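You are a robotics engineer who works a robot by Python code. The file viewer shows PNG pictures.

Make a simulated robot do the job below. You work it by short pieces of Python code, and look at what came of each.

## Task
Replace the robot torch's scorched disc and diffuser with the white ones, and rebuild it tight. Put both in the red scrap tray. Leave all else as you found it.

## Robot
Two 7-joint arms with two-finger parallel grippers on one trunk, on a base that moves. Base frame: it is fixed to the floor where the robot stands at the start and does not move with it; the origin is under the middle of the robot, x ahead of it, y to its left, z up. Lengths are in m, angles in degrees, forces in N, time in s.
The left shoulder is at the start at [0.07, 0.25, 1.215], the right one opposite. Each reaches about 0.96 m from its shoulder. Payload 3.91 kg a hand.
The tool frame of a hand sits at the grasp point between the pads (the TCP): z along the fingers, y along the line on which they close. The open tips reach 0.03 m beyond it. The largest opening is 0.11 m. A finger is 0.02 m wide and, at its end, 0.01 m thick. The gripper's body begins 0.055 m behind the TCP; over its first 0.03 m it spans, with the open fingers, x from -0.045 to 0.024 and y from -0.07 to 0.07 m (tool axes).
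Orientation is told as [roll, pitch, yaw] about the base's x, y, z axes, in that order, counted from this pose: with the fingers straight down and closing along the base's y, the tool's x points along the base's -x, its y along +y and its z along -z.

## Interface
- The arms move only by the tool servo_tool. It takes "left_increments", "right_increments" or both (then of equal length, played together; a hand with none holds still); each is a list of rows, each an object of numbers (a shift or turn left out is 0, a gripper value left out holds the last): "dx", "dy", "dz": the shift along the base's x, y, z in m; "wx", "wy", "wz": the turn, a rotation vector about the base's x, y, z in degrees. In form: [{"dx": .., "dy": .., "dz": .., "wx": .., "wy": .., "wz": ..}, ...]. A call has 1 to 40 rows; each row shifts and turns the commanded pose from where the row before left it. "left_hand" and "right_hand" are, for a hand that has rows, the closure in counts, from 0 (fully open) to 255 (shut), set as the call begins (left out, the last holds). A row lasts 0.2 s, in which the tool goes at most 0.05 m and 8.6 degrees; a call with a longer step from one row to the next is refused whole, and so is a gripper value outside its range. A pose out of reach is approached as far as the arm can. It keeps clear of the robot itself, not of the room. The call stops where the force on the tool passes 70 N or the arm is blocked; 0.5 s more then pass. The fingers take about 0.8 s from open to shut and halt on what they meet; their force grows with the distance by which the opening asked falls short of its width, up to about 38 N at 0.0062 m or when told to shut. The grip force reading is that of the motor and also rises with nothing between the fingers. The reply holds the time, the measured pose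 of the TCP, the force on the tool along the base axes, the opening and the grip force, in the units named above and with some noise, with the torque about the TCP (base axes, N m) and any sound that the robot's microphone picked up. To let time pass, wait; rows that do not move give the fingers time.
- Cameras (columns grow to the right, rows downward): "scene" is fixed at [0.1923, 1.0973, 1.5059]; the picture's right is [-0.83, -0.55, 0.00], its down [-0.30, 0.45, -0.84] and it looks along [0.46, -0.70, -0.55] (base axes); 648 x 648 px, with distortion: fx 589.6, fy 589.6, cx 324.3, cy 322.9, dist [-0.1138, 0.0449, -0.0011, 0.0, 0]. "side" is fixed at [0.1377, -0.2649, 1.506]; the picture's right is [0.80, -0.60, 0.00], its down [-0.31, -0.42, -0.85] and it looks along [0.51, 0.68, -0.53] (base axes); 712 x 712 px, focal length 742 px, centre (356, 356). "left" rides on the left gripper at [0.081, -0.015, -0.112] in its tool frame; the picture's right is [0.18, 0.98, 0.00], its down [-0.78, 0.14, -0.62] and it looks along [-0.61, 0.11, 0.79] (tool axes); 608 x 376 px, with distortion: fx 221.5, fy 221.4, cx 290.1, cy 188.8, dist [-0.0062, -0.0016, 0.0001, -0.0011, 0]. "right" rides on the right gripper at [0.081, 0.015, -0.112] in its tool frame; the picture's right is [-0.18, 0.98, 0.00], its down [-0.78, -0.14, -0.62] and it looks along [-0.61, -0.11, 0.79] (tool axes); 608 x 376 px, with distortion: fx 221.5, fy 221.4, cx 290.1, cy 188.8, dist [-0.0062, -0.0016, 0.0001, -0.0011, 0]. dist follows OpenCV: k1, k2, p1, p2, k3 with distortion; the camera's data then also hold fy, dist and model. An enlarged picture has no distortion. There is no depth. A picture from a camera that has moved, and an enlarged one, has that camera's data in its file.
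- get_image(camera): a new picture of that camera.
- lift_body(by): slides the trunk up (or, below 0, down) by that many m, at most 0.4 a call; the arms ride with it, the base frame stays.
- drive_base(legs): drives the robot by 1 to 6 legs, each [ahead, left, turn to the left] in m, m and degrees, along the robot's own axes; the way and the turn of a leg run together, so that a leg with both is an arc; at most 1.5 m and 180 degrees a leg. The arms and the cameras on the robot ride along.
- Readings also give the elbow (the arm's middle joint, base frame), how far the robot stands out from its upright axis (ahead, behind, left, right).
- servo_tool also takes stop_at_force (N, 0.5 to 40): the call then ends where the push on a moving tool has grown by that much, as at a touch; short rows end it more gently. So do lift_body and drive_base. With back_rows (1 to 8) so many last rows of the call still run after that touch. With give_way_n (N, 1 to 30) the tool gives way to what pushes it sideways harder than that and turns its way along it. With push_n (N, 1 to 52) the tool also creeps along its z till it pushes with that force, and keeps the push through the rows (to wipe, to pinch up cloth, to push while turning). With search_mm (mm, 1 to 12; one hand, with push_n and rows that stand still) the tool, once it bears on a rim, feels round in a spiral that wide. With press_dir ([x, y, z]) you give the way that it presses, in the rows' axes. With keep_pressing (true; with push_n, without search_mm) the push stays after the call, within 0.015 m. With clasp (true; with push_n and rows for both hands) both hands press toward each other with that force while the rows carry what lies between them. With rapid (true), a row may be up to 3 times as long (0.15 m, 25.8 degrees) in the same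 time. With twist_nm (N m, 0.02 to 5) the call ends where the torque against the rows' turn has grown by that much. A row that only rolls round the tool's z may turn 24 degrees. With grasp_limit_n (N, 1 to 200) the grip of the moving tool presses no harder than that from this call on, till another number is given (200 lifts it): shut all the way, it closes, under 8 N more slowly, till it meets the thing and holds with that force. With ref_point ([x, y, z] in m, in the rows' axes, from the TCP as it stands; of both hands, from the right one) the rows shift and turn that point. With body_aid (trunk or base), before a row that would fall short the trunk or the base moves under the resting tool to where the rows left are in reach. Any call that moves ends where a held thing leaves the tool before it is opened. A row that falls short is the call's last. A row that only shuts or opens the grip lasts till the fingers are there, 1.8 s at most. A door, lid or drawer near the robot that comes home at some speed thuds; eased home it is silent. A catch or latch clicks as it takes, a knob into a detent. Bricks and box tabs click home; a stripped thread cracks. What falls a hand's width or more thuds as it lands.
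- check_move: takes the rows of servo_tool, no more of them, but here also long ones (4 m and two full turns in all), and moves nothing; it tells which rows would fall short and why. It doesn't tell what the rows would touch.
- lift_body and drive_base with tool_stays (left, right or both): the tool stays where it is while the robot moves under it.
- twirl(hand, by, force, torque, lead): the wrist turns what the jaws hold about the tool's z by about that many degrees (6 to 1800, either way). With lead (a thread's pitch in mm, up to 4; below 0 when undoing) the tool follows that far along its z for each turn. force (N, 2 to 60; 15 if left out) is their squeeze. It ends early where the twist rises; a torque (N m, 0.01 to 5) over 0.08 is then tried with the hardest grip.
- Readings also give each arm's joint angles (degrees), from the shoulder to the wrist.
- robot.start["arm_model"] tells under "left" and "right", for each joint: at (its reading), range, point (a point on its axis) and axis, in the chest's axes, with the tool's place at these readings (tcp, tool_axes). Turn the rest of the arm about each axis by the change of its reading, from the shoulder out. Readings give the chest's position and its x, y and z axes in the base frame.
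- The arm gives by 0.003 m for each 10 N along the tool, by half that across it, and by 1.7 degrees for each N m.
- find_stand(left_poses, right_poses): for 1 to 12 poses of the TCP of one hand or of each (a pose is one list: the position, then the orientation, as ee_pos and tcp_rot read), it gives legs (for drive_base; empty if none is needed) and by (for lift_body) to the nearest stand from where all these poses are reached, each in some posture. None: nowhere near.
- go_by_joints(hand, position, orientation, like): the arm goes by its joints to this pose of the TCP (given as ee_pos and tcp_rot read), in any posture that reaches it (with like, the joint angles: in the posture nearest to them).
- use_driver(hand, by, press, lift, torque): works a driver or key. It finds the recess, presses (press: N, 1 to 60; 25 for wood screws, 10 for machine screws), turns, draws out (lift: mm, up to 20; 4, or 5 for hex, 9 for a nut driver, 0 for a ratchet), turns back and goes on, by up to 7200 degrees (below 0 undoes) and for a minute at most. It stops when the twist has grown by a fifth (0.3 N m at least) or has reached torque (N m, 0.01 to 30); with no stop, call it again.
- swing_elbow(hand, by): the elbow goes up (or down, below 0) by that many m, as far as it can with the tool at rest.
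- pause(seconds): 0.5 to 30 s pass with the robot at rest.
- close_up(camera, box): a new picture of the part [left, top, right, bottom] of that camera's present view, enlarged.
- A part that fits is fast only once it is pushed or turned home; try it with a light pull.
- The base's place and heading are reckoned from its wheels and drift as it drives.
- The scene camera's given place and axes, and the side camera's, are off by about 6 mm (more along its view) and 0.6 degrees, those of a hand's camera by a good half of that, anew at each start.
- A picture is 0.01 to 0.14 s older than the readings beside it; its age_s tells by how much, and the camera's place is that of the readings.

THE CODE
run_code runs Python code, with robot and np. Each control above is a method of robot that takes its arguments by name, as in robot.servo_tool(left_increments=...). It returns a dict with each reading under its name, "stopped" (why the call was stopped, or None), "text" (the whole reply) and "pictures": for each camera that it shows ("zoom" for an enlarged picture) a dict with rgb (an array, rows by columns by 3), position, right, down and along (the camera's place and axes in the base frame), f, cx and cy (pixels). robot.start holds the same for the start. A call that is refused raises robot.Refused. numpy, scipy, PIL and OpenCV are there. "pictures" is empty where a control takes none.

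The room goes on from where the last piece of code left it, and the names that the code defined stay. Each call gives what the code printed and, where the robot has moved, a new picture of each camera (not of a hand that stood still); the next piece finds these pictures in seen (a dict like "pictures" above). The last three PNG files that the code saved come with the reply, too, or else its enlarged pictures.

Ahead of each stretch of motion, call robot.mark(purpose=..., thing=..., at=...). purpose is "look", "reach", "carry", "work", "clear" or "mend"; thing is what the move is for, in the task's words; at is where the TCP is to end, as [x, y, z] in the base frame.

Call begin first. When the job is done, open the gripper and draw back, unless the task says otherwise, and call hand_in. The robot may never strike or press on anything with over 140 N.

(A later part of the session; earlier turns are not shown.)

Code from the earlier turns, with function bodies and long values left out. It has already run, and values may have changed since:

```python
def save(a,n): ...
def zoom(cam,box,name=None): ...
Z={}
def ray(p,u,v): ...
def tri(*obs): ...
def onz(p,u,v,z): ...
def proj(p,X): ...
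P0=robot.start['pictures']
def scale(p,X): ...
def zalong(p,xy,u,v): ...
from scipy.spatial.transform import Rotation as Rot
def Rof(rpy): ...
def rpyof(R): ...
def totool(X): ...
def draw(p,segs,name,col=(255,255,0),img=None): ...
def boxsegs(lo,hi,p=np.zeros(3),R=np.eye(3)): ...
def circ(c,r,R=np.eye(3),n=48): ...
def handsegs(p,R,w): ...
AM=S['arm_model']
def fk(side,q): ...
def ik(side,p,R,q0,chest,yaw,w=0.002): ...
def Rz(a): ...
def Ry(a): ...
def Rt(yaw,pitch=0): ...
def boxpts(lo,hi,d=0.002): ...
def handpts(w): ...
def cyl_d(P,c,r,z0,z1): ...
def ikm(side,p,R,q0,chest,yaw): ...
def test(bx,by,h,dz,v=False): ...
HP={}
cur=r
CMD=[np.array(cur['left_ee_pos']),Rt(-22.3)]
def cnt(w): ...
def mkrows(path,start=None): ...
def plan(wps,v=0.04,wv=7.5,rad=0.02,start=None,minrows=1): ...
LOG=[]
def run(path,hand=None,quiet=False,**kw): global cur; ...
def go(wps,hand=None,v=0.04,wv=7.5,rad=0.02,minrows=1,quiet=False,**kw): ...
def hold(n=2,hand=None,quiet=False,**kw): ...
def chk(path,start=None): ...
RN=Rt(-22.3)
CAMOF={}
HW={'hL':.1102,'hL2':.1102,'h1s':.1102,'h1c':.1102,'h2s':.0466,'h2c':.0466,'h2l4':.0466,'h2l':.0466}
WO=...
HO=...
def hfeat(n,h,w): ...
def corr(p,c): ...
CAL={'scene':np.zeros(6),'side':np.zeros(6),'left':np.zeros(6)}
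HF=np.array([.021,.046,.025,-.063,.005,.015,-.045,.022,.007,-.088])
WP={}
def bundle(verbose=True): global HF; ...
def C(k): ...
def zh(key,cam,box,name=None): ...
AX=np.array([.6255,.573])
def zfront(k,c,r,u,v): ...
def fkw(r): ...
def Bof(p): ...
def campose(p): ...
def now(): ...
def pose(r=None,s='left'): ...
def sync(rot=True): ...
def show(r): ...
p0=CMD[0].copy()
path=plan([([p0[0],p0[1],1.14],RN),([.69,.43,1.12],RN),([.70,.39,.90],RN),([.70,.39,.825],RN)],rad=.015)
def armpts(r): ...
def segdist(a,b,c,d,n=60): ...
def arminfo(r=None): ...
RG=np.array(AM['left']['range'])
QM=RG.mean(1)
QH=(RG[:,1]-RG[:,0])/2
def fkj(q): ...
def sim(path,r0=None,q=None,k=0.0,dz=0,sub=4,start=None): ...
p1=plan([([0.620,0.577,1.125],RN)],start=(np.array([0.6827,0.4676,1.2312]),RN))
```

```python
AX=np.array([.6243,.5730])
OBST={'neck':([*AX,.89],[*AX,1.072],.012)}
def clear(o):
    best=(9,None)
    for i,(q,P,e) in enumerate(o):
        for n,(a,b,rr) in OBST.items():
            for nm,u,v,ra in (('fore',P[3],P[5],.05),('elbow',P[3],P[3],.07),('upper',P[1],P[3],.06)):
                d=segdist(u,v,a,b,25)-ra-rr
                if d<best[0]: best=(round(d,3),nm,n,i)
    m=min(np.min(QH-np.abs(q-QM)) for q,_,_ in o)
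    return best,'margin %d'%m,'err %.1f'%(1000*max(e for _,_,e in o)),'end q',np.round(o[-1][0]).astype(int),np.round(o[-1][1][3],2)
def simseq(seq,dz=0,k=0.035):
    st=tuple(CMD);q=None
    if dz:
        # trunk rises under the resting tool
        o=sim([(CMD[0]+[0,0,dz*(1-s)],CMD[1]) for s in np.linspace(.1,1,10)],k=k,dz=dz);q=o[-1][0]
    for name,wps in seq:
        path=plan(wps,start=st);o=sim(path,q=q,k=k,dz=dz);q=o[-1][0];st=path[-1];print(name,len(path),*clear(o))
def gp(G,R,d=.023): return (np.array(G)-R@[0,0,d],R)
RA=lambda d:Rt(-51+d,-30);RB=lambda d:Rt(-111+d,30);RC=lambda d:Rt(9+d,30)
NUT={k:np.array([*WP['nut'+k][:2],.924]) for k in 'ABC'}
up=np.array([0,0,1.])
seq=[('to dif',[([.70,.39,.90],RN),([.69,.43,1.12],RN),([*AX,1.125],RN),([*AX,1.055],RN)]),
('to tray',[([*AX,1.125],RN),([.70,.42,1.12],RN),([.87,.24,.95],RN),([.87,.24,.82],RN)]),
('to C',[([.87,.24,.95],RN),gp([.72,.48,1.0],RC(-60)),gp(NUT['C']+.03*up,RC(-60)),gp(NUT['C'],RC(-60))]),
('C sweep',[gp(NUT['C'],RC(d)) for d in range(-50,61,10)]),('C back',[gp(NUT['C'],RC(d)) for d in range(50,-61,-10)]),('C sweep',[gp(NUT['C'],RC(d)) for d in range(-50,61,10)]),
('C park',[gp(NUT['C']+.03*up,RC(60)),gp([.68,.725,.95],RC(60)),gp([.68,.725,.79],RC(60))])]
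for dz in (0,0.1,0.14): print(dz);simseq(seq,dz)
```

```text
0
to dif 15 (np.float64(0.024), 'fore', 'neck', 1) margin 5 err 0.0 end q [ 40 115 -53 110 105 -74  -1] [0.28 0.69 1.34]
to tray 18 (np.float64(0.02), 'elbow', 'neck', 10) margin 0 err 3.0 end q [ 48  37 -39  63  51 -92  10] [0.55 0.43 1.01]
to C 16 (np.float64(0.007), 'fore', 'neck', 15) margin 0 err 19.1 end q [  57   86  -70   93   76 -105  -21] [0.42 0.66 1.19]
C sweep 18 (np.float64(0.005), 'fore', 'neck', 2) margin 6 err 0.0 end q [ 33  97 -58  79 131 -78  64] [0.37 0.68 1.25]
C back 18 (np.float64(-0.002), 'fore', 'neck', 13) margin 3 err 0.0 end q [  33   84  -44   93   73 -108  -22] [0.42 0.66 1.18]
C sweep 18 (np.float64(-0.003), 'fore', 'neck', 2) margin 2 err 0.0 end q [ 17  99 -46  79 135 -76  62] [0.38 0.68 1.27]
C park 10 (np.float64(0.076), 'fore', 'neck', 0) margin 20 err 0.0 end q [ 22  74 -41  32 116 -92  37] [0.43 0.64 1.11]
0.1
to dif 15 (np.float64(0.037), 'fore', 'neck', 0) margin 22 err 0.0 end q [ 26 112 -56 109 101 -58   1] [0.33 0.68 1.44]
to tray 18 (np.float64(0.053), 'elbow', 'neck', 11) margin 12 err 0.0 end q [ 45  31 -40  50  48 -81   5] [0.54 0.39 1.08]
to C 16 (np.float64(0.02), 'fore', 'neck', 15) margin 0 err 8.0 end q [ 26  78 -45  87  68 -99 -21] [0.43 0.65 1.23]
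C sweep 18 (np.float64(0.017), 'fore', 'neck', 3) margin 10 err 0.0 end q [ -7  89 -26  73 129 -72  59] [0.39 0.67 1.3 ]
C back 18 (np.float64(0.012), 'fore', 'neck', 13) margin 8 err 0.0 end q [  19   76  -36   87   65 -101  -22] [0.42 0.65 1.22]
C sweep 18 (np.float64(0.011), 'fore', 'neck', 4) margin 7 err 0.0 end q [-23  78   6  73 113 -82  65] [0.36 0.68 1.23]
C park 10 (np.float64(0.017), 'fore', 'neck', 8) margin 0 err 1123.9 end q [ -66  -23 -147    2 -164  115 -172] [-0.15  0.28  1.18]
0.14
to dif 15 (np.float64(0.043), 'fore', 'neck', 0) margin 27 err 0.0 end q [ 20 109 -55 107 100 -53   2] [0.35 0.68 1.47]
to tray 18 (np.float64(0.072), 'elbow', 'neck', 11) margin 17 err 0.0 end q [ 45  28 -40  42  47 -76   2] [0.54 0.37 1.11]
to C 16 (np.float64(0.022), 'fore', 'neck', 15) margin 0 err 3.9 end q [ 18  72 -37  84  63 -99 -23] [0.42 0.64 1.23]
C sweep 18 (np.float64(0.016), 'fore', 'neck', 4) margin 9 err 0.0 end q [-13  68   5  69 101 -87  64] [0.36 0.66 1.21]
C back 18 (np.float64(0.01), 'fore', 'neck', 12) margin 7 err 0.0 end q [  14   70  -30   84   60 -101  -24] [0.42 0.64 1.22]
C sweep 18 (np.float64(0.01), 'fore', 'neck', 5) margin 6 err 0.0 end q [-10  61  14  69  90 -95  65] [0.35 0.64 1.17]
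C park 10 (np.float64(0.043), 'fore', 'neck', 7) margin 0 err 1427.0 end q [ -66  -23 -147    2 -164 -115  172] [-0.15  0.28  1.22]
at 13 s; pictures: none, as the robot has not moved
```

```python
PARK={'noz':now()}
robot.mark(purpose="clear",thing="torch nozzle",at=[0.70,0.39,0.94])
r=hold(2,hand=cnt(0.040))
r=robot.lift_body(by=0.12);cur=r;sync();show(r);arminfo()
robot.mark(purpose="reach",thing="scorched diffuser",at=[0.6243,0.573,1.056])
path=plan([([.69,.43,1.115],RN),([*AX,1.12],RN),([*AX,1.075],RN)]);print(clear(sim(path,k=.035)))
r=run(path);arminfo()
zh('t','scene',[220,275,330,385],'a.png');zh('t2','left',[210,100,380,220],'b.png');_=zh('t3','side',[350,400,470,520],'c.png')
```

```text
t 14.2 pos [0.7008 0.3888 0.8206] rpy [ -0.1   0.1 -22.3] err [ 0.2 -0.3  0.3] [ 0.2 -0.2 -0.1] F [0.0, 0.4, 0.0] T [-0.03, 0.01, -0.01] w 0.0401 g 0.1 stop None
t 16.2 pos [0.7015 0.3891 0.9405] rpy [ -0.1   0.1 -22.4] err [0. 0. 0.] [0. 0. 0.] F [-0.2, -0.5, 1.0] T [0.04, 0.0, 0.02] w 0.0401 g 0.1 stop None
q [15.7, 68.6, -29.4, 101.5, 67.2, -82.5, 21.5] elbow [0.418, 0.626, 1.1874] chest z 1.3339 forearm-neck 0.126
((np.float64(0.071), 'fore', 'neck', 0), 'margin 26', 'err 0.0', 'end q', array([ 24, 112, -55, 109, 102, -57,   0]), array([0.33, 0.67, 1.46]))
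t 18.9 pos [0.6244 0.5752 1.0765] rpy [ -0.2   0.  -22.2] err [0.1 2.2 1.5] [-0.2  0.1  0.1] F [-1.1, -0.7, 0.0] T [0.03, 0.01, -0.04] w 0.0401 g 0.1 stop None
q [20.8, 113.9, -53.3, 109.2, 104.3, -55.1, -0.5] elbow [0.3307, 0.6696, 1.471] chest z 1.3327 forearm-neck 0.196
at 19 s; pictures: scene, right, left, side, a.png, b.png, c.png
```

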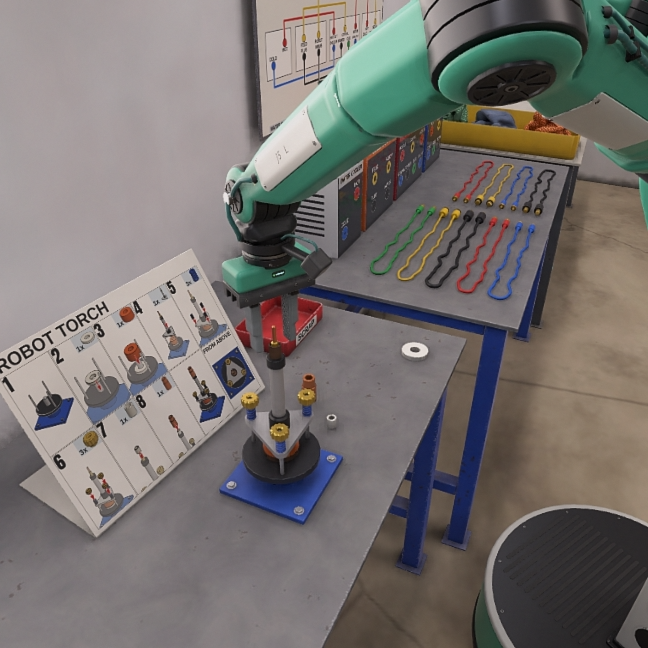

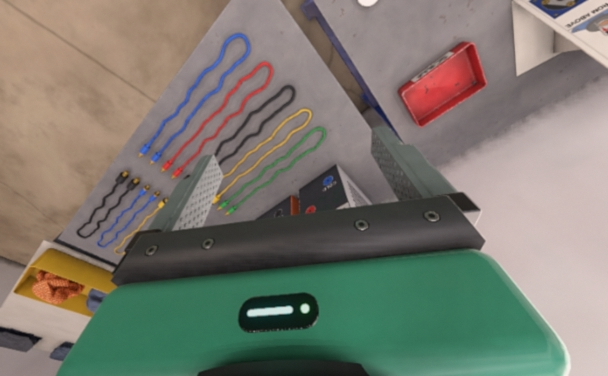

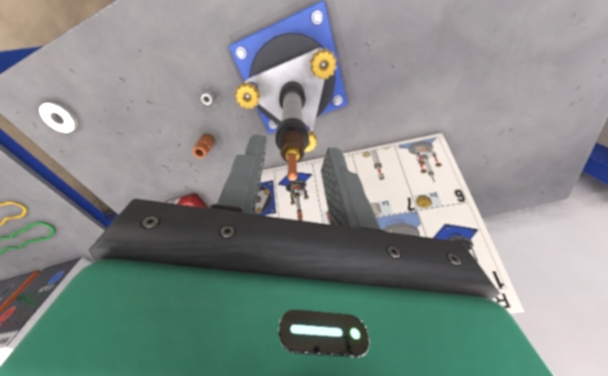

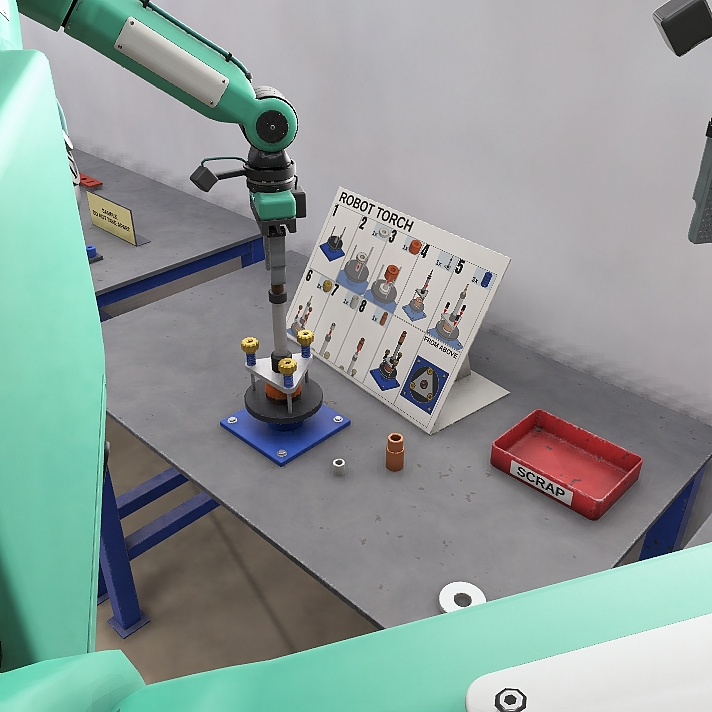

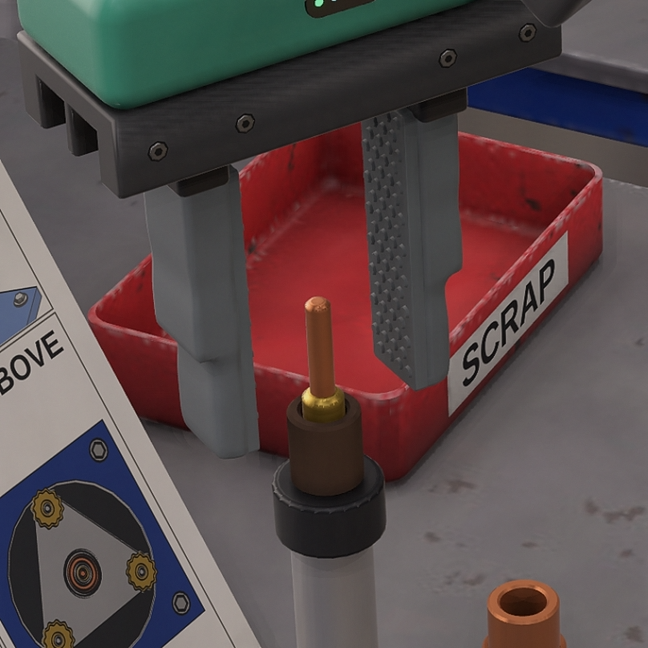

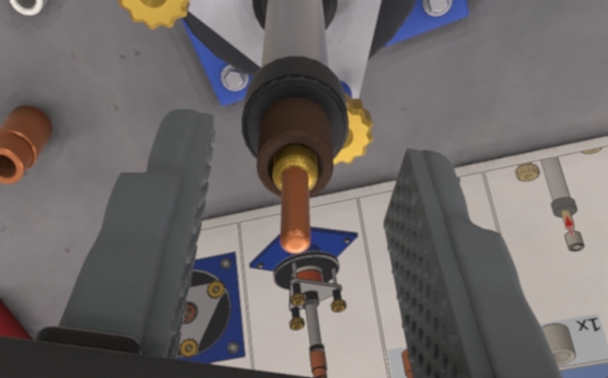

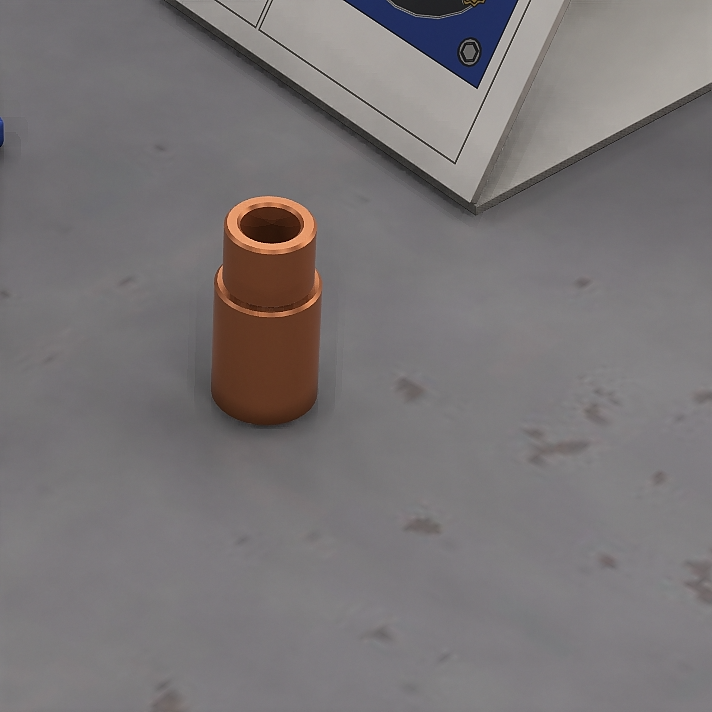

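```python
def keep(src,dst):
    Z[dst]=Z[src];HP[dst]=HP[src];CAMOF[dst]=CAMOF[src];HW[dst]=HW[src]
keep('t','h5c');keep('t2','h5l');keep('t3','nozs')
HO['h5c']={'+o':(157,151),'+i':(245,123),'-i':(448,58),'-o':(528,33)}
print([np.round(proj(C('h5c'),HP['h5c'][0]+HP['h5c'][1]@hfeat(n,HF,.04))[0]-uv,1) for n,uv in HO['h5c'].items()],proj(C('h5l'),WP['tip']))
print('nozzle parked',tri((C('h5c'),523,600),(C('nozs'),270,223)),PARK['noz'][0])
sync()
r=go([([*AX,1.056],RN)],v=.02)
r=hold(3,hand=255,grasp_limit_n=20)
DIF_SEAT=now()
robot.mark(purpose="carry",thing="scorched diffuser",at=[0.87,0.24,0.825])
r=go([(CMD[0]+[0,0,0.012],CMD[1])],v=0.004,stop_at_force=14)
_=zh('t','scene',[220,275,330,385],'a.png')
```

```text
[array([-1.9, -3.1]), array([-3.1, -3.3]), array([-3.8, -4.1]), array([-4.5, -4.9])] [[291.0016 234.4646]]
nozzle parked (array([0.7012, 0.389 , 0.8335]), [0.05, 0.05]) [0.7006 0.3892 0.8202]
t 19.7 pos [0.623  0.5702 1.0565] rpy [  0.1  -0.2 -22.2] err [-1.3 -2.8  0.5] [ 0.  -0.2  0.1] F [0.8, 0.5, 0.9] T [-0.01, 0.05, 0.01] w 0.0401 g 0.1 stop None
t 21.5 pos [0.6231 0.5716 1.055 ] rpy [  0.4  -0.1 -22.2] err [-1.2 -1.4 -1. ] [ 0.3 -0.2  0.1] F [2.0, 3.5, -0.3] T [0.03, 0.01, -0.02] w 0.0166 g 17.4 stop None
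t 22.8 pos [0.6243 0.5715 1.0668] rpy [  0.4  -0.2 -22.2] err [-0.  -1.5 -1.2] [ 0.3 -0.3  0.1] F [1.6, 2.4, -0.2] T [0.06, -0.09, 0.04] w 0.0166 g 17.1 stop None
at 23 s; pictures: scene, left, side, a.png
```

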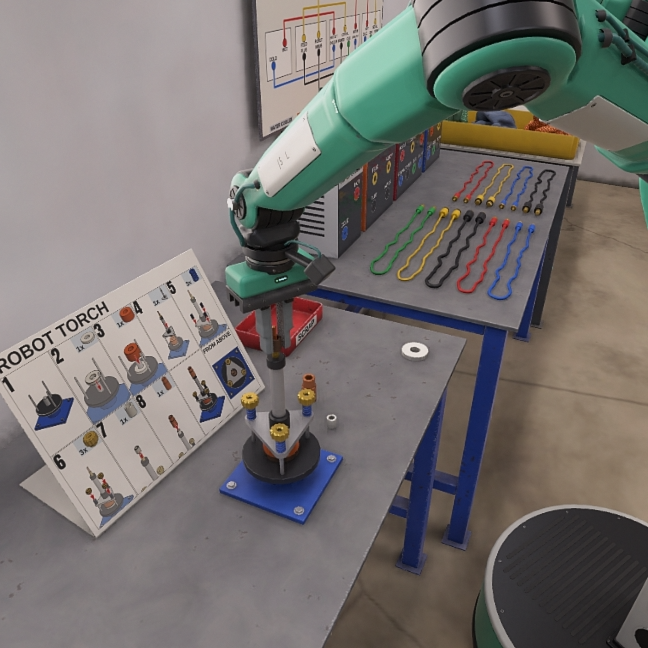

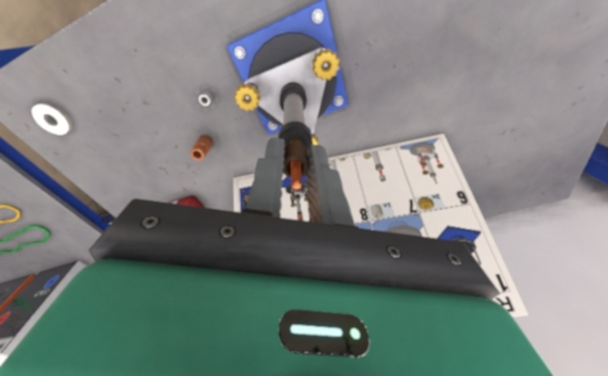

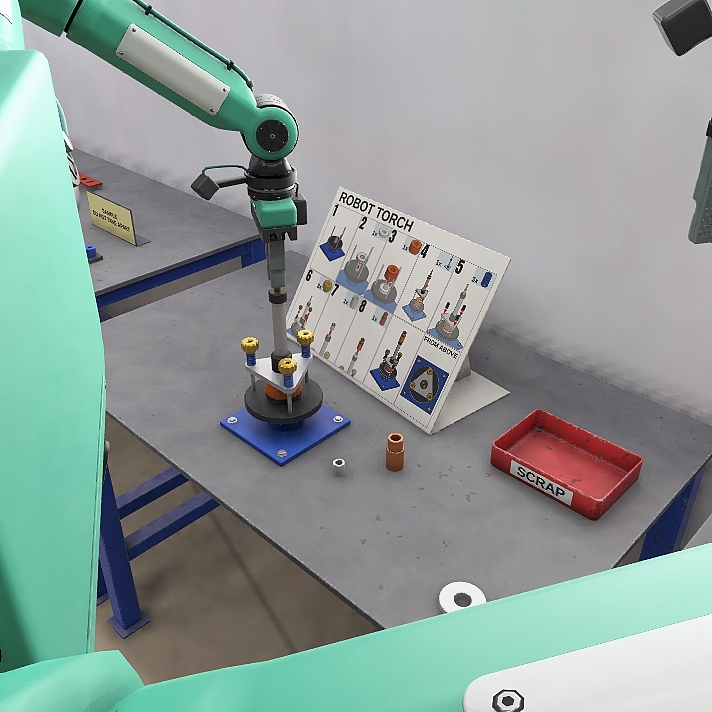

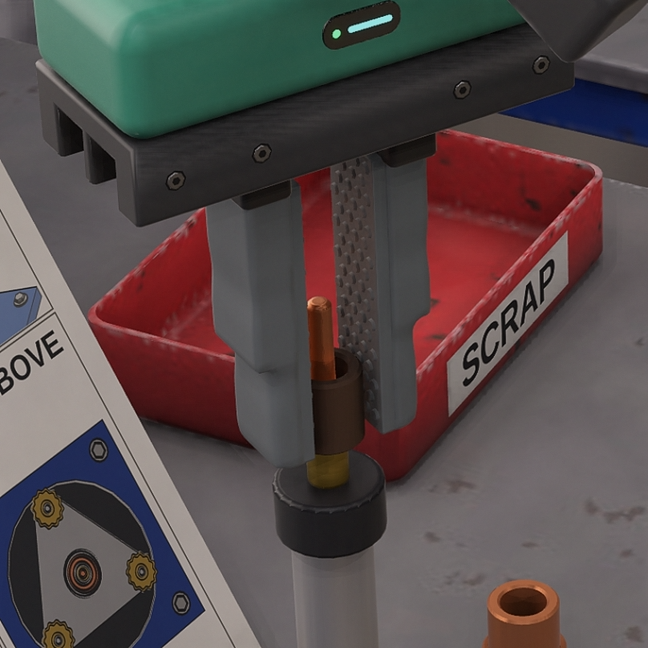

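```python
CMD[0]=CMD[0]+[-.0009,-.0023,0];CMD[1]=Rof([0.15,-0.05,-22.25])
path=plan([([*AX,1.085],RN),([*AX,1.13],RN),([.70,.42,1.11],RN),([.86,.272,.93],RN),([.86,.272,.821],RN)],rad=.02);chk(path);print(clear(sim(path,k=.035)))
print(np.array([p for p,_ in path[:6]]))
r=run(path);arminfo()
r=go([(CMD[0]+[0,0,-0.010],CMD[1])],v=0.002,stop_at_force=2.5)
_=zh('t','side',[480,370,650,540],'a.png')
```

```text
every row is in reach
((np.float64(0.061), 'elbow', 'neck', 11), 'margin 15', 'err 0.0', 'end q', array([ 42,  34, -38,  52,  48, -80,   3]), array([0.53, 0.42, 1.09]))
[[0.6243 0.5729 1.088 ]
 [0.6254 0.5707 1.1215]
 [0.6396 0.5421 1.126 ]
 [0.6574 0.5062 1.1213]
 [0.6751 0.4702 1.1166]
 [0.693  0.4344 1.1118]]
t 26.7 pos [0.8581 0.2724 0.8194] rpy [  0.    0.  -22.3] err [-1.9  0.4 -1.6] [ 0.  0. -0.] F [0.3, -0.3, -0.3] T [-0.01, -0.01, 0.03] w 0.0166 g 17.3 stop None
q [41.4, 34.7, -39.4, 53.1, 49.5, -79.7, 4.5] elbow [0.5238, 0.4215, 1.0965] chest z 1.3332 forearm-neck 0.18
t 28.2 pos [0.8607 0.2726 0.816 ] rpy [ -0.   -0.  -22.2] err [0.7 0.6 5. ] [-0.   0.   0.1] F [0.1, 0.1, -0.7] T [0.03, 0.01, -0.01] w 0.0166 g 17.5 stop stopped in row 5 (left hand): the force on the tool changed by as much as was asked; the commanded pose now lies on the row's line, as far along as the tool got
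    ["stopped in row 5 (left hand): the force on the tool changed by as much as was asked; the commanded pose now lies on the row's line, as far along as the tool got"]
at 28 s; pictures: scene, left, side, a.png
```

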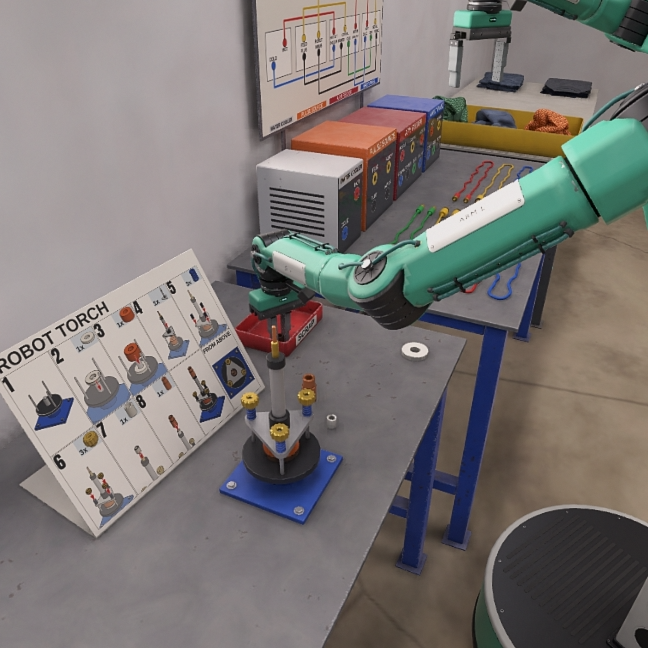

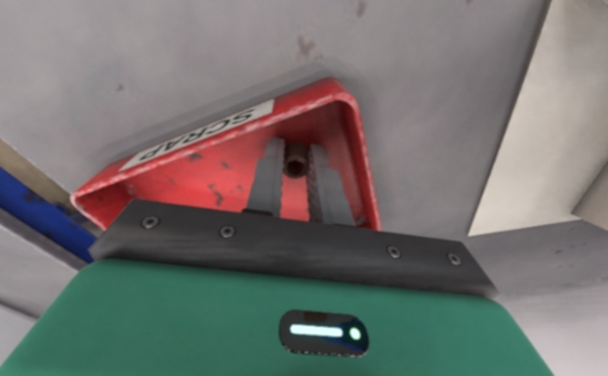

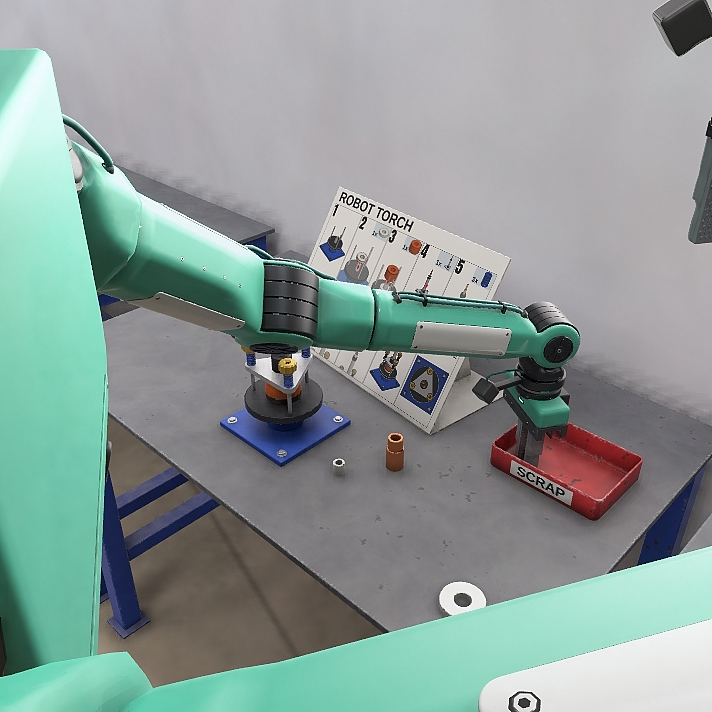

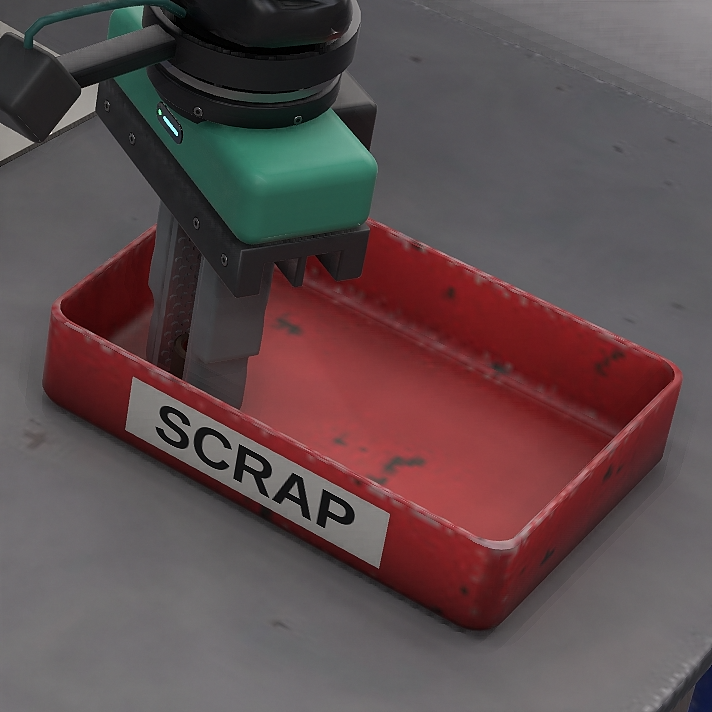

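```python
def hp_(w,d=0.003):
    H=handpts(w);return H
HPC={}
def scene_cyls(state):
    L=[]
    if state.get('neck',True): L+=[('collar',AX,.016,.889,.914),('neck',AX,.01,.914,1.01),('ring',AX,.0137,1.007,1.023),('brass',AX,.0052,1.02,1.047),('tip',AX,.003,1.047,1.072)]
    for k in 'ABC':
        if k not in state.get('skip',''): L.append(('nut'+k,NUT[k],.0137,.89,.931))
    L.append(('flange',AX,.063,.79,.84))
    L+=state.get('extra',[])
    return L
SH0=np.array([.788,.409,.779]);SHN=None
def sheet_d(P):
    a=np.array([.788,.409,.779]);b=np.array([.778,.830,.779]);t=np.array([.922,.432,1.052])
    u=(b-a)/np.linalg.norm(b-a);v=(t-a)-u*np.dot(t-a,u);Lv=np.linalg.norm(v);v/=Lv
    s=np.clip((P-a)@u,0,.43);w=np.clip((P-a)@v,0,Lv)
    return np.linalg.norm(P-a-np.outer(s,u)-np.outer(w,v),axis=1).min()
def hclear(path,w,state={}):
    if w not in HPC: HPC[w]=handpts(w)
    best=(9,)
    prev=None;full=[]
    for P,Q in path:
        if prev is not None: full.append(((P+prev[0])/2,Rot.from_matrix([Q,prev[1]]).mean().as_matrix()))
        full.append((P,Q));prev=(P,Q)
    for i,(P,Q) in enumerate(full):
        for k,v in HPC[w].items():
            X=v[::2]@Q.T+P
            for n,c,rr,z0,z1 in scene_cyls(state):
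                d=cyl_d(X,c,rr,z0,z1)
                if d<best[0]: best=(round(float(d),4),k,n,i/2)
            d=sheet_d(X)
            if d<best[0]: best=(round(float(d),4),k,'sheet',i/2)
    return best
print([onz(corr(P0['side'],CAL['side']),u,v,0.779) for u,v in [(431,433)]],[onz(corr(P0['scene'],CAL['scene']),u,v,0.779) for u,v in [(96,537),(267,390)]],tri((corr(P0['scene'],CAL['scene']),191,249),(corr(seen['side'],CAL['side']),512,256)),tri((corr(P0['scene'],CAL['scene']),191,249),(corr(seen['side'],CAL['side']),512,256)))
def sweep(G,Rf,a,b,step=8.3,dz=0,d=.023):
    n=int(np.ceil(abs(b-a)/step));return [gp(np.array(G)+up*dz*s,Rf(a+(b-a)*s),d) for s in np.arange(1,n+1)/n]
RBo=lambda d:Rt(69+d,-30)
def trial(name,G,Rf,a,b,via):
    path=plan(via+[gp(G+.03*up,Rf(a)),gp(G,Rf(a))]);o=sim(path,k=.035);print(name,'approach',len(path),*clear(o),hclear(path,.04,{'skip':name[0]}))
    for i in range(4):
        path=sweep(G,Rf,a,b) if i%2==0 else sweep(G,Rf,b,a);q=o[-1][0];o=sim(path,q=q,k=.035);Q=np.array([q]+[x[0] for x in o])
        print('   ',*clear(o),'max dq',np.abs(np.diff(Q,axis=0)).max().round(),hclear(path,.04,{'skip':name[0]}) if i==0 else '')
v0=[([.86,.272,.95],RN)]
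trial('C',NUT['C'],RC,-50,70,v0+[gp([.72,.50,1.02],Rt(-35,22))])
trial('Bo',NUT['B'],RBo,-60,45,v0+[gp([.66,.42,1.0],Rt(0,-20))])
trial('Bi',NUT['B'],RB,-60,60,v0+[gp([.66,.42,1.0],Rt(-120,20))])
trial('A',NUT['A'],RA,-60,60,v0+[([.70,.45,1.14],RN),gp([.56,.66,1.11],Rt(-90,-20))])
```

```text
[array([0.8004, 0.4171, 0.779 ])] [array([0.7826, 0.8294, 0.779 ]), array([0.7871, 0.4107, 0.779 ])] (array([0.9422, 0.4165, 1.0466]), [2.22, 2.22]) (array([0.9422, 0.4165, 1.0466]), [2.22, 2.22])
C approach 15 (np.float64(0.014), 'fore', 'neck', 14) margin 1 err 0.1 end q [  17   72  -31   82   66 -103  -17] [0.42 0.64 1.21] (0.0112, 'fing', 'collar', 14.0)
    (np.float64(0.011), 'fore', 'neck', 2) margin 7 err 0.1 end q [-22  68  17  74 101 -85  75] [0.33 0.67 1.19] max dq 7.0 (0.0069, 'fing', 'collar', 14.0)
    (np.float64(0.006), 'fore', 'neck', 11) margin 5 err 0.1 end q [  14   70  -26   82   63 -105  -18] [0.42 0.63 1.2 ] max dq 7.0 
    (np.float64(0.006), 'fore', 'neck', 2) margin 5 err 0.1 end q [-17  61  22  74  92 -93  76] [0.33 0.65 1.15] max dq 7.0 
    (np.float64(0.002), 'fore', 'neck', 10) margin 3 err 0.1 end q [  12   69  -23   82   61 -107  -19] [0.41 0.63 1.19] max dq 7.0 
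Bo approach 16 (np.float64(0.066), 'elbow', 'neck', 4) margin 18 err 0.1 end q [-46  43  34 122  35 -65  36] [0.16 0.64 1.12] (0.0085, 'fing', 'neck', 15.0)
    (np.float64(0.085), 'fore', 'neck', 0) margin 0 err 21.3 end q [   7   11   34  107  -29 -115   86] [0.32 0.37 0.95] max dq 10.0 (0.0102, 'fing', 'collar', 0.0)
    (np.float64(0.081), 'fore', 'neck', 12) margin 0 err 8.3 end q [-25  20  42 122  29 -81   9] [0.15 0.5  0.99] max dq 8.0 
    (np.float64(0.085), 'fore', 'neck', 0) margin 0 err 0.2 end q [  13    3   42  106  -41 -115   76] [0.34 0.3  0.95] max dq 7.0 
    (np.float64(0.081), 'fore', 'neck', 12) margin 2 err 0.1 end q [-20  15  45 122  26 -85   2] [0.16 0.46 0.97] max dq 7.0 
Bi approach 26 (np.float64(0.062), 'elbow', 'neck', 6) margin 14 err 0.1 end q [  9 104 -66 122  13 -34 -69] [0.37 0.67 1.41] (0.0092, 'fing', 'neck', 24.0)
    (np.float64(0.046), 'fore', 'neck', 14) margin 18 err 0.1 end q [ 17  80 -44 102  70 -96  -8] [0.41 0.66 1.26] max dq 6.0 (0.0086, 'fing', 'collar', 14.0)
    (np.float64(0.053), 'fore', 'neck', 0) margin 19 err 0.1 end q [  1 105 -60 122  11 -34 -65] [0.38 0.67 1.42] max dq 6.0 
    (np.float64(0.045), 'fore', 'neck', 14) margin 17 err 0.1 end q [ 13  79 -38 102  69 -98  -8] [0.41 0.66 1.25] max dq 6.0 
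    (np.float64(0.052), 'fore', 'neck', 0) margin 18 err 0.1 end q [ -2 106 -57 122  10 -34 -63] [0.39 0.66 1.43] max dq 6.0 
A approach 27 (np.float64(0.063), 'elbow', 'neck', 5) margin 0 err 3.8 end q [ -26   52   39   81   83 -105 -116] [0.27 0.64 1.11] (0.0087, 'fing', 'collar', 26.0)
    (np.float64(0.081), 'fore', 'neck', 14) margin 11 err 0.1 end q [-23  18  55 115  35 -82  -6] [0.15 0.49 0.98] max dq 8.0 (0.0088, 'fing', 'neck', 14.0)
    (np.float64(0.078), 'fore', 'neck', 14) margin 11 err 0.1 end q [ -27   53   38   81   84 -104 -115] [0.27 0.65 1.12] max dq 8.0 
    (np.float64(0.081), 'fore', 'neck', 14) margin 12 err 0.1 end q [-24  19  54 115  36 -82  -5] [0.15 0.5  0.99] max dq 8.0 
    (np.float64(0.078), 'fore', 'neck', 14) margin 11 err 0.1 end q [ -27   53   38   81   84 -103 -115] [0.27 0.65 1.12] max dq 8.0
at 28 s; pictures: none, as the robot has not moved
```

```python
def gp(G,R,d=.0235): return (np.array(G,float)-R@[0,0,d],R)
def sweep(G,Rf,a,b,step=8.3,dz=0,d=.0235):
    n=int(np.ceil(abs(b-a)/step));return [gp(np.array(G)+up*dz*s,Rf(a+(b-a)*s),d) for s in np.arange(1,n+1)/n]
def still(n): return [(CMD[0].copy(),CMD[1].copy())]*n
NUT={k:np.array([*WP['nut'+k][:2],.9255]) for k in 'ABC'}
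CMD[0]=np.array([.86,.272,.816]);CMD[1]=RN
path=still(2)+plan([([.86,.272,.90],RN),gp([.66,.44,.99],Rt(-125,22)),gp(NUT['B']+.028*up,RB(-60))],wv=7.8);chk(path)
print(clear(sim(path,k=.035)),hclear(path[8:],.04))
robot.mark(purpose="reach",thing="front right thumb nut",at=list(map(float,gp(NUT['B'],RB(-60))[0])))
r=run(path,hand=cnt(.026),grasp_limit_n=200);arminfo()
zh('t','scene',[245,335,365,455],'a.png');zh('t2','left',[210,70,380,190],'b.png');_=zh('t3','side',[215,285,345,415],'c.png')
```

```text
every row is in reach
((np.float64(0.065), 'elbow', 'neck', 7), 'margin 18', 'err 0.1', 'end q', array([  9, 109, -65, 125,  17, -33, -70]), array([0.36, 0.67, 1.44])) (0.0094, 'fing', 'neck', 16.0)
t 34.1 pos [0.594  0.5267 0.9764] rpy [  -0.2   30.  -171.2] err [-1.   2.4  2.5] [ 0.1  0.1 -0.1] F [-0.5, 0.1, 1.2] T [0.0, 0.01, -0.01] w 0.0261 g 0.0 stop None
q [17.6, 107.9, -70.9, 125.5, 19.0, -34.3, -75.1] elbow [0.351, 0.6778, 1.4391] chest z 1.3347 forearm-neck 0.157
at 34 s; pictures: scene, left, side, a.png, b.png, c.png
```

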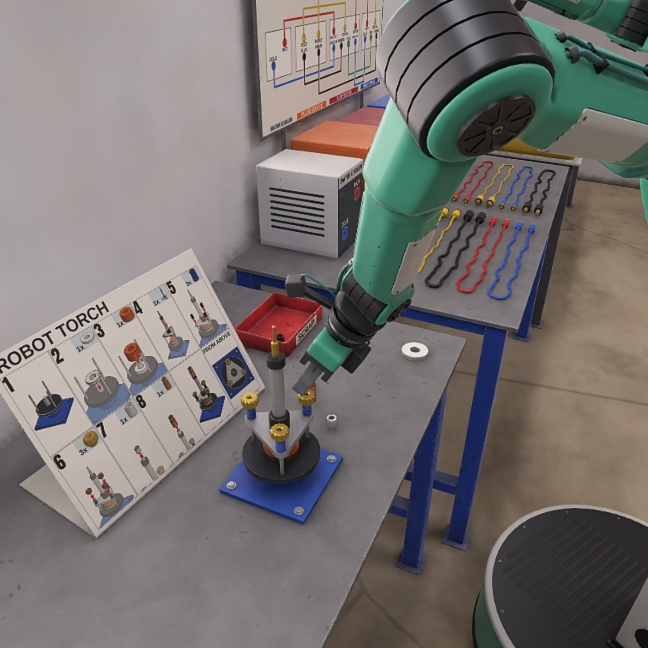

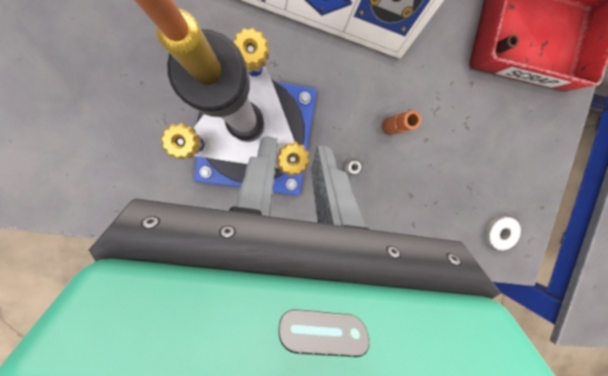

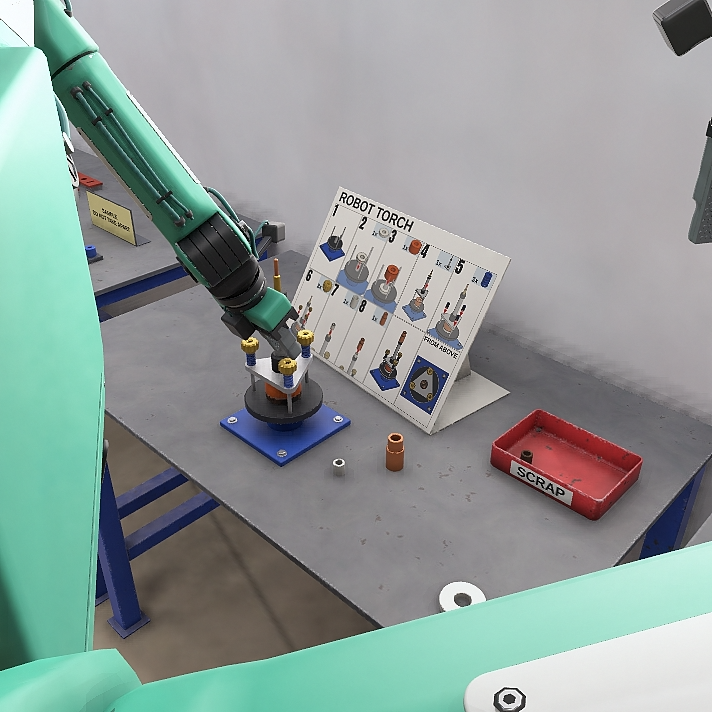

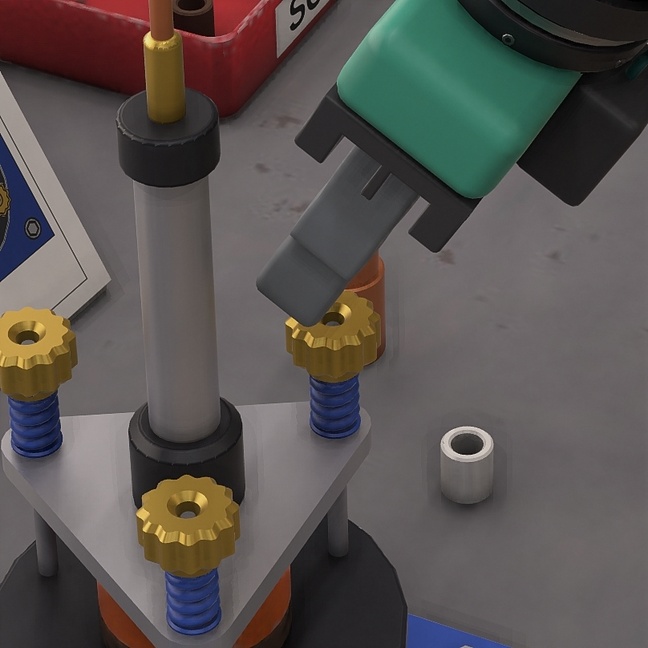

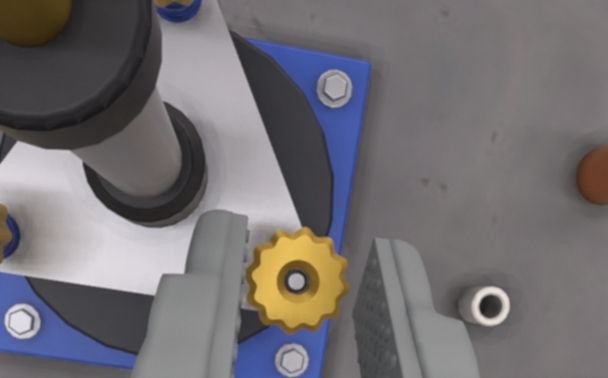

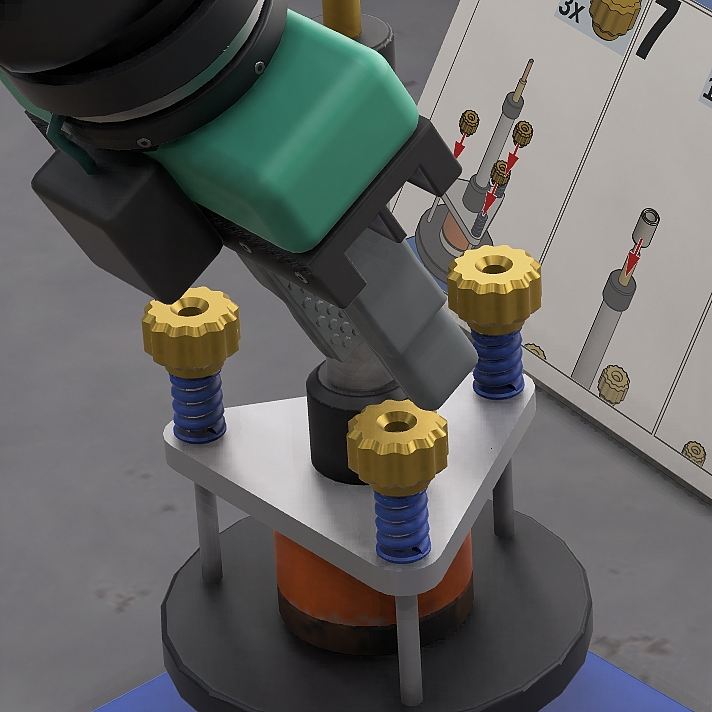

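```python
keep('t2','h6l');keep('t','h6c');keep('t3','h6s')
for n,uv in {'nutB':(297,281),'bC':(335,88),'bB':(292,360),'bA':(22,321),'dif':(490,306)}.items():
    print(n,np.round(proj(C('h6l'),WP[n])[0]-uv,1));WO[n].append(('h6l',*uv))
zh('h6l2','left',[150,15,390,165],'a.png');zh('h6l3','left',[450,190,560,270],'b.png')
print(proj(C('h6l2'),[WP['nutA'],WP['nutC']]),proj(C('h6l3'),WP['disc']))
p,R=HP['h6s'];_=draw(C('h6s'),handsegs(p,R,.026)[12:],'c.png')
```

```text
nutB [ 4.6 -4.9]
bC [ 2.  -4.9]
bB [ 1.6 -3.6]
bA [ 0.2 -3.7]
dif [ 1.5 -4.2]
[[ 78.1506 315.0261]
 [256.9431  76.3785]] [[299.407  198.9046]]
at 34 s; pictures: a.png, b.png, c.png
```

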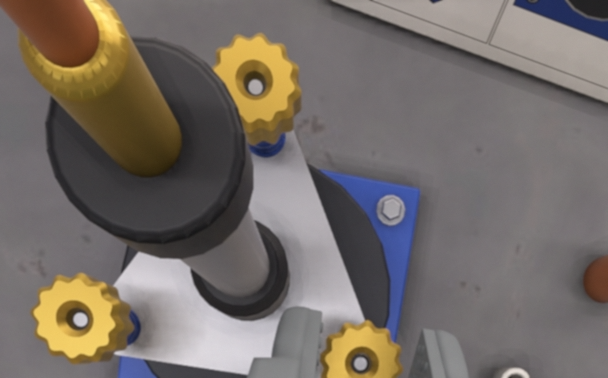

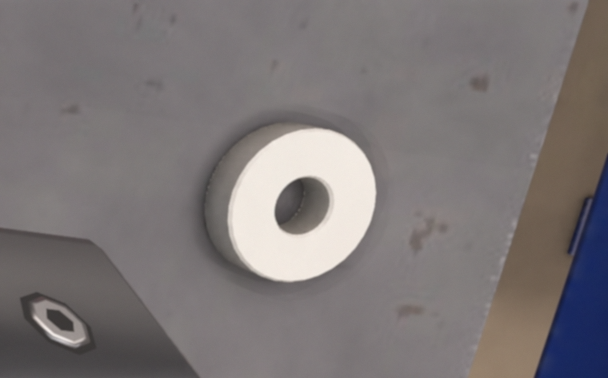

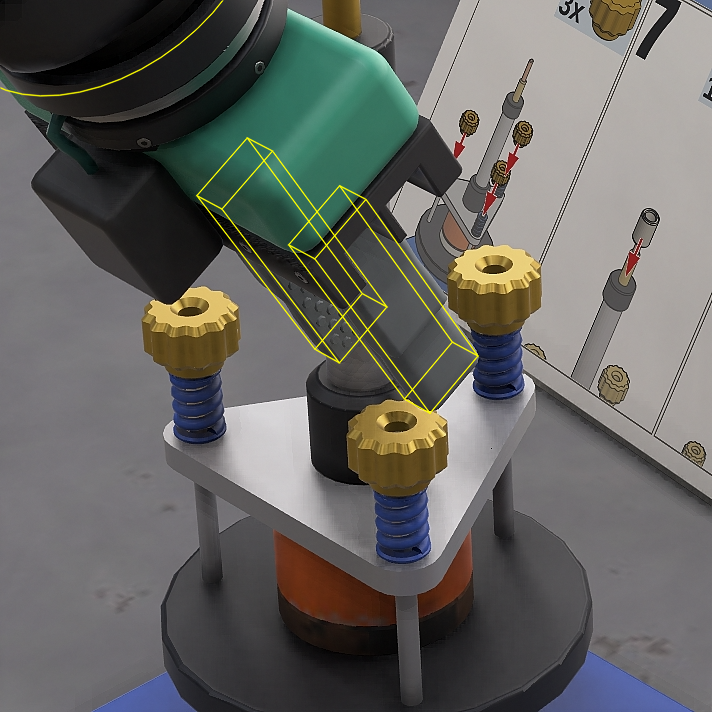

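```python
_hf=hfeat
def hfeat(n,h,w):
    if n[0]=='b': return _hf(n[1:],h,w)*[-1,1,1]
    return _hf(n,h,w)
HO['h6s']={'b+i':(246,247),'b+o':(301,278)}
WO['nutA'].append(('h6l2',77,318));WO['nutC'].append(('h6l2',254,80));WO['disc'].append(('h6l3',304,205))
bundle()
NUT={k:np.array([*WP['nut'+k][:2],.9255]) for k in 'ABC'}
r=go([gp(NUT['B'],RB(-60))],hand=cnt(.038),v=.008)
zh('t','scene',[245,335,365,455],'a.png');zh('t2','left',[210,70,380,190],'b.png');_=zh('t3','side',[215,285,345,415],'c.png')
```

```text
scene [ 4.6 -2.7  1.9] [ 0.51 -0.29  0.14]
side [-3.8  1.3 -3.1] [0.25 0.43 0.15]
left [-2.6  2.4  9. ] [ 0.1  -0.18 -0.07]
HF [ 23.2144  45.9468  25.239  -64.63     5.4723  16.5181 -49.2765  24.5893   6.4778 -88.6992]
G [[ 1.1  0.2 -0.3  0.3  2.3 -0.4]
 [-0.3  0.2  0.4 -0.6 -0.8  0.1]
 [-0.   0.   0.3  0.1 -0.2 -0.3]
 [-0.1 -0.   0.2 -0.1  0.  -0.2]
 [-0.5 -0.  -0.4  0.2 -0.6 -0.3]
 [ 0.3 -0.4 -0.3  1.3 -0.6 -0.1]
 [-2.   0.   1.1 -0.4 -0.8  0. ]]
nutA [0.5922 0.6121 0.9309] [0.3  0.32 0.54]
nutB [0.606  0.5265 0.9306] [0.28 0.29 0.51]
nutC [0.6733 0.5812 0.9312] [0.32 0.32 0.51]
noz [0.6239 0.5731 1.0771] [0.27 0.23 0.43]
bA [0.5552 0.6233 0.7942] [0.39 0.41 0.61]
bB [0.5742 0.5047 0.7941] [0.36 0.38 0.58]
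bC [0.6926 0.5234 0.794 ] [0.46 0.48 0.76]
bD [0.6739 0.642  0.7933] [0.56 0.49 0.94]
fA [0.5922 0.6124 0.8399] [0.41 0.42 0.56]
fB [0.606  0.5267 0.8398] [0.39 0.41 0.55]
fC [0.6738 0.5814 0.8394] [0.43 0.43 0.58]
dif [0.625  0.4271 0.7991] [0.36 0.37 0.56]
disc [0.6012 0.1407 0.7892] [0.54 0.51 0.58]
tip [0.624  0.5728 1.0722] [0.34 0.36 0.45]
rms 0.8996153023974706 [('t--', 'h1c', array([-3.8, -2. ])), ('t--', 'h2c', array([-3.6, -6. ])), ('t-+', 'h2c', array([-0.4,  2.6]))]
t 35.4 pos [0.5934 0.5236 0.9456] rpy [  -0.2   29.7 -171.3] err [-1.  -1.1 -0.2] [ 0.1  0.3 -0.2] F [-0.4, -0.3, 0.2] T [-0.02, 0.01, 0.0] w 0.0376 g 0.0 stop None
at 35 s; pictures: scene, left, side, a.png, b.png, c.png
```

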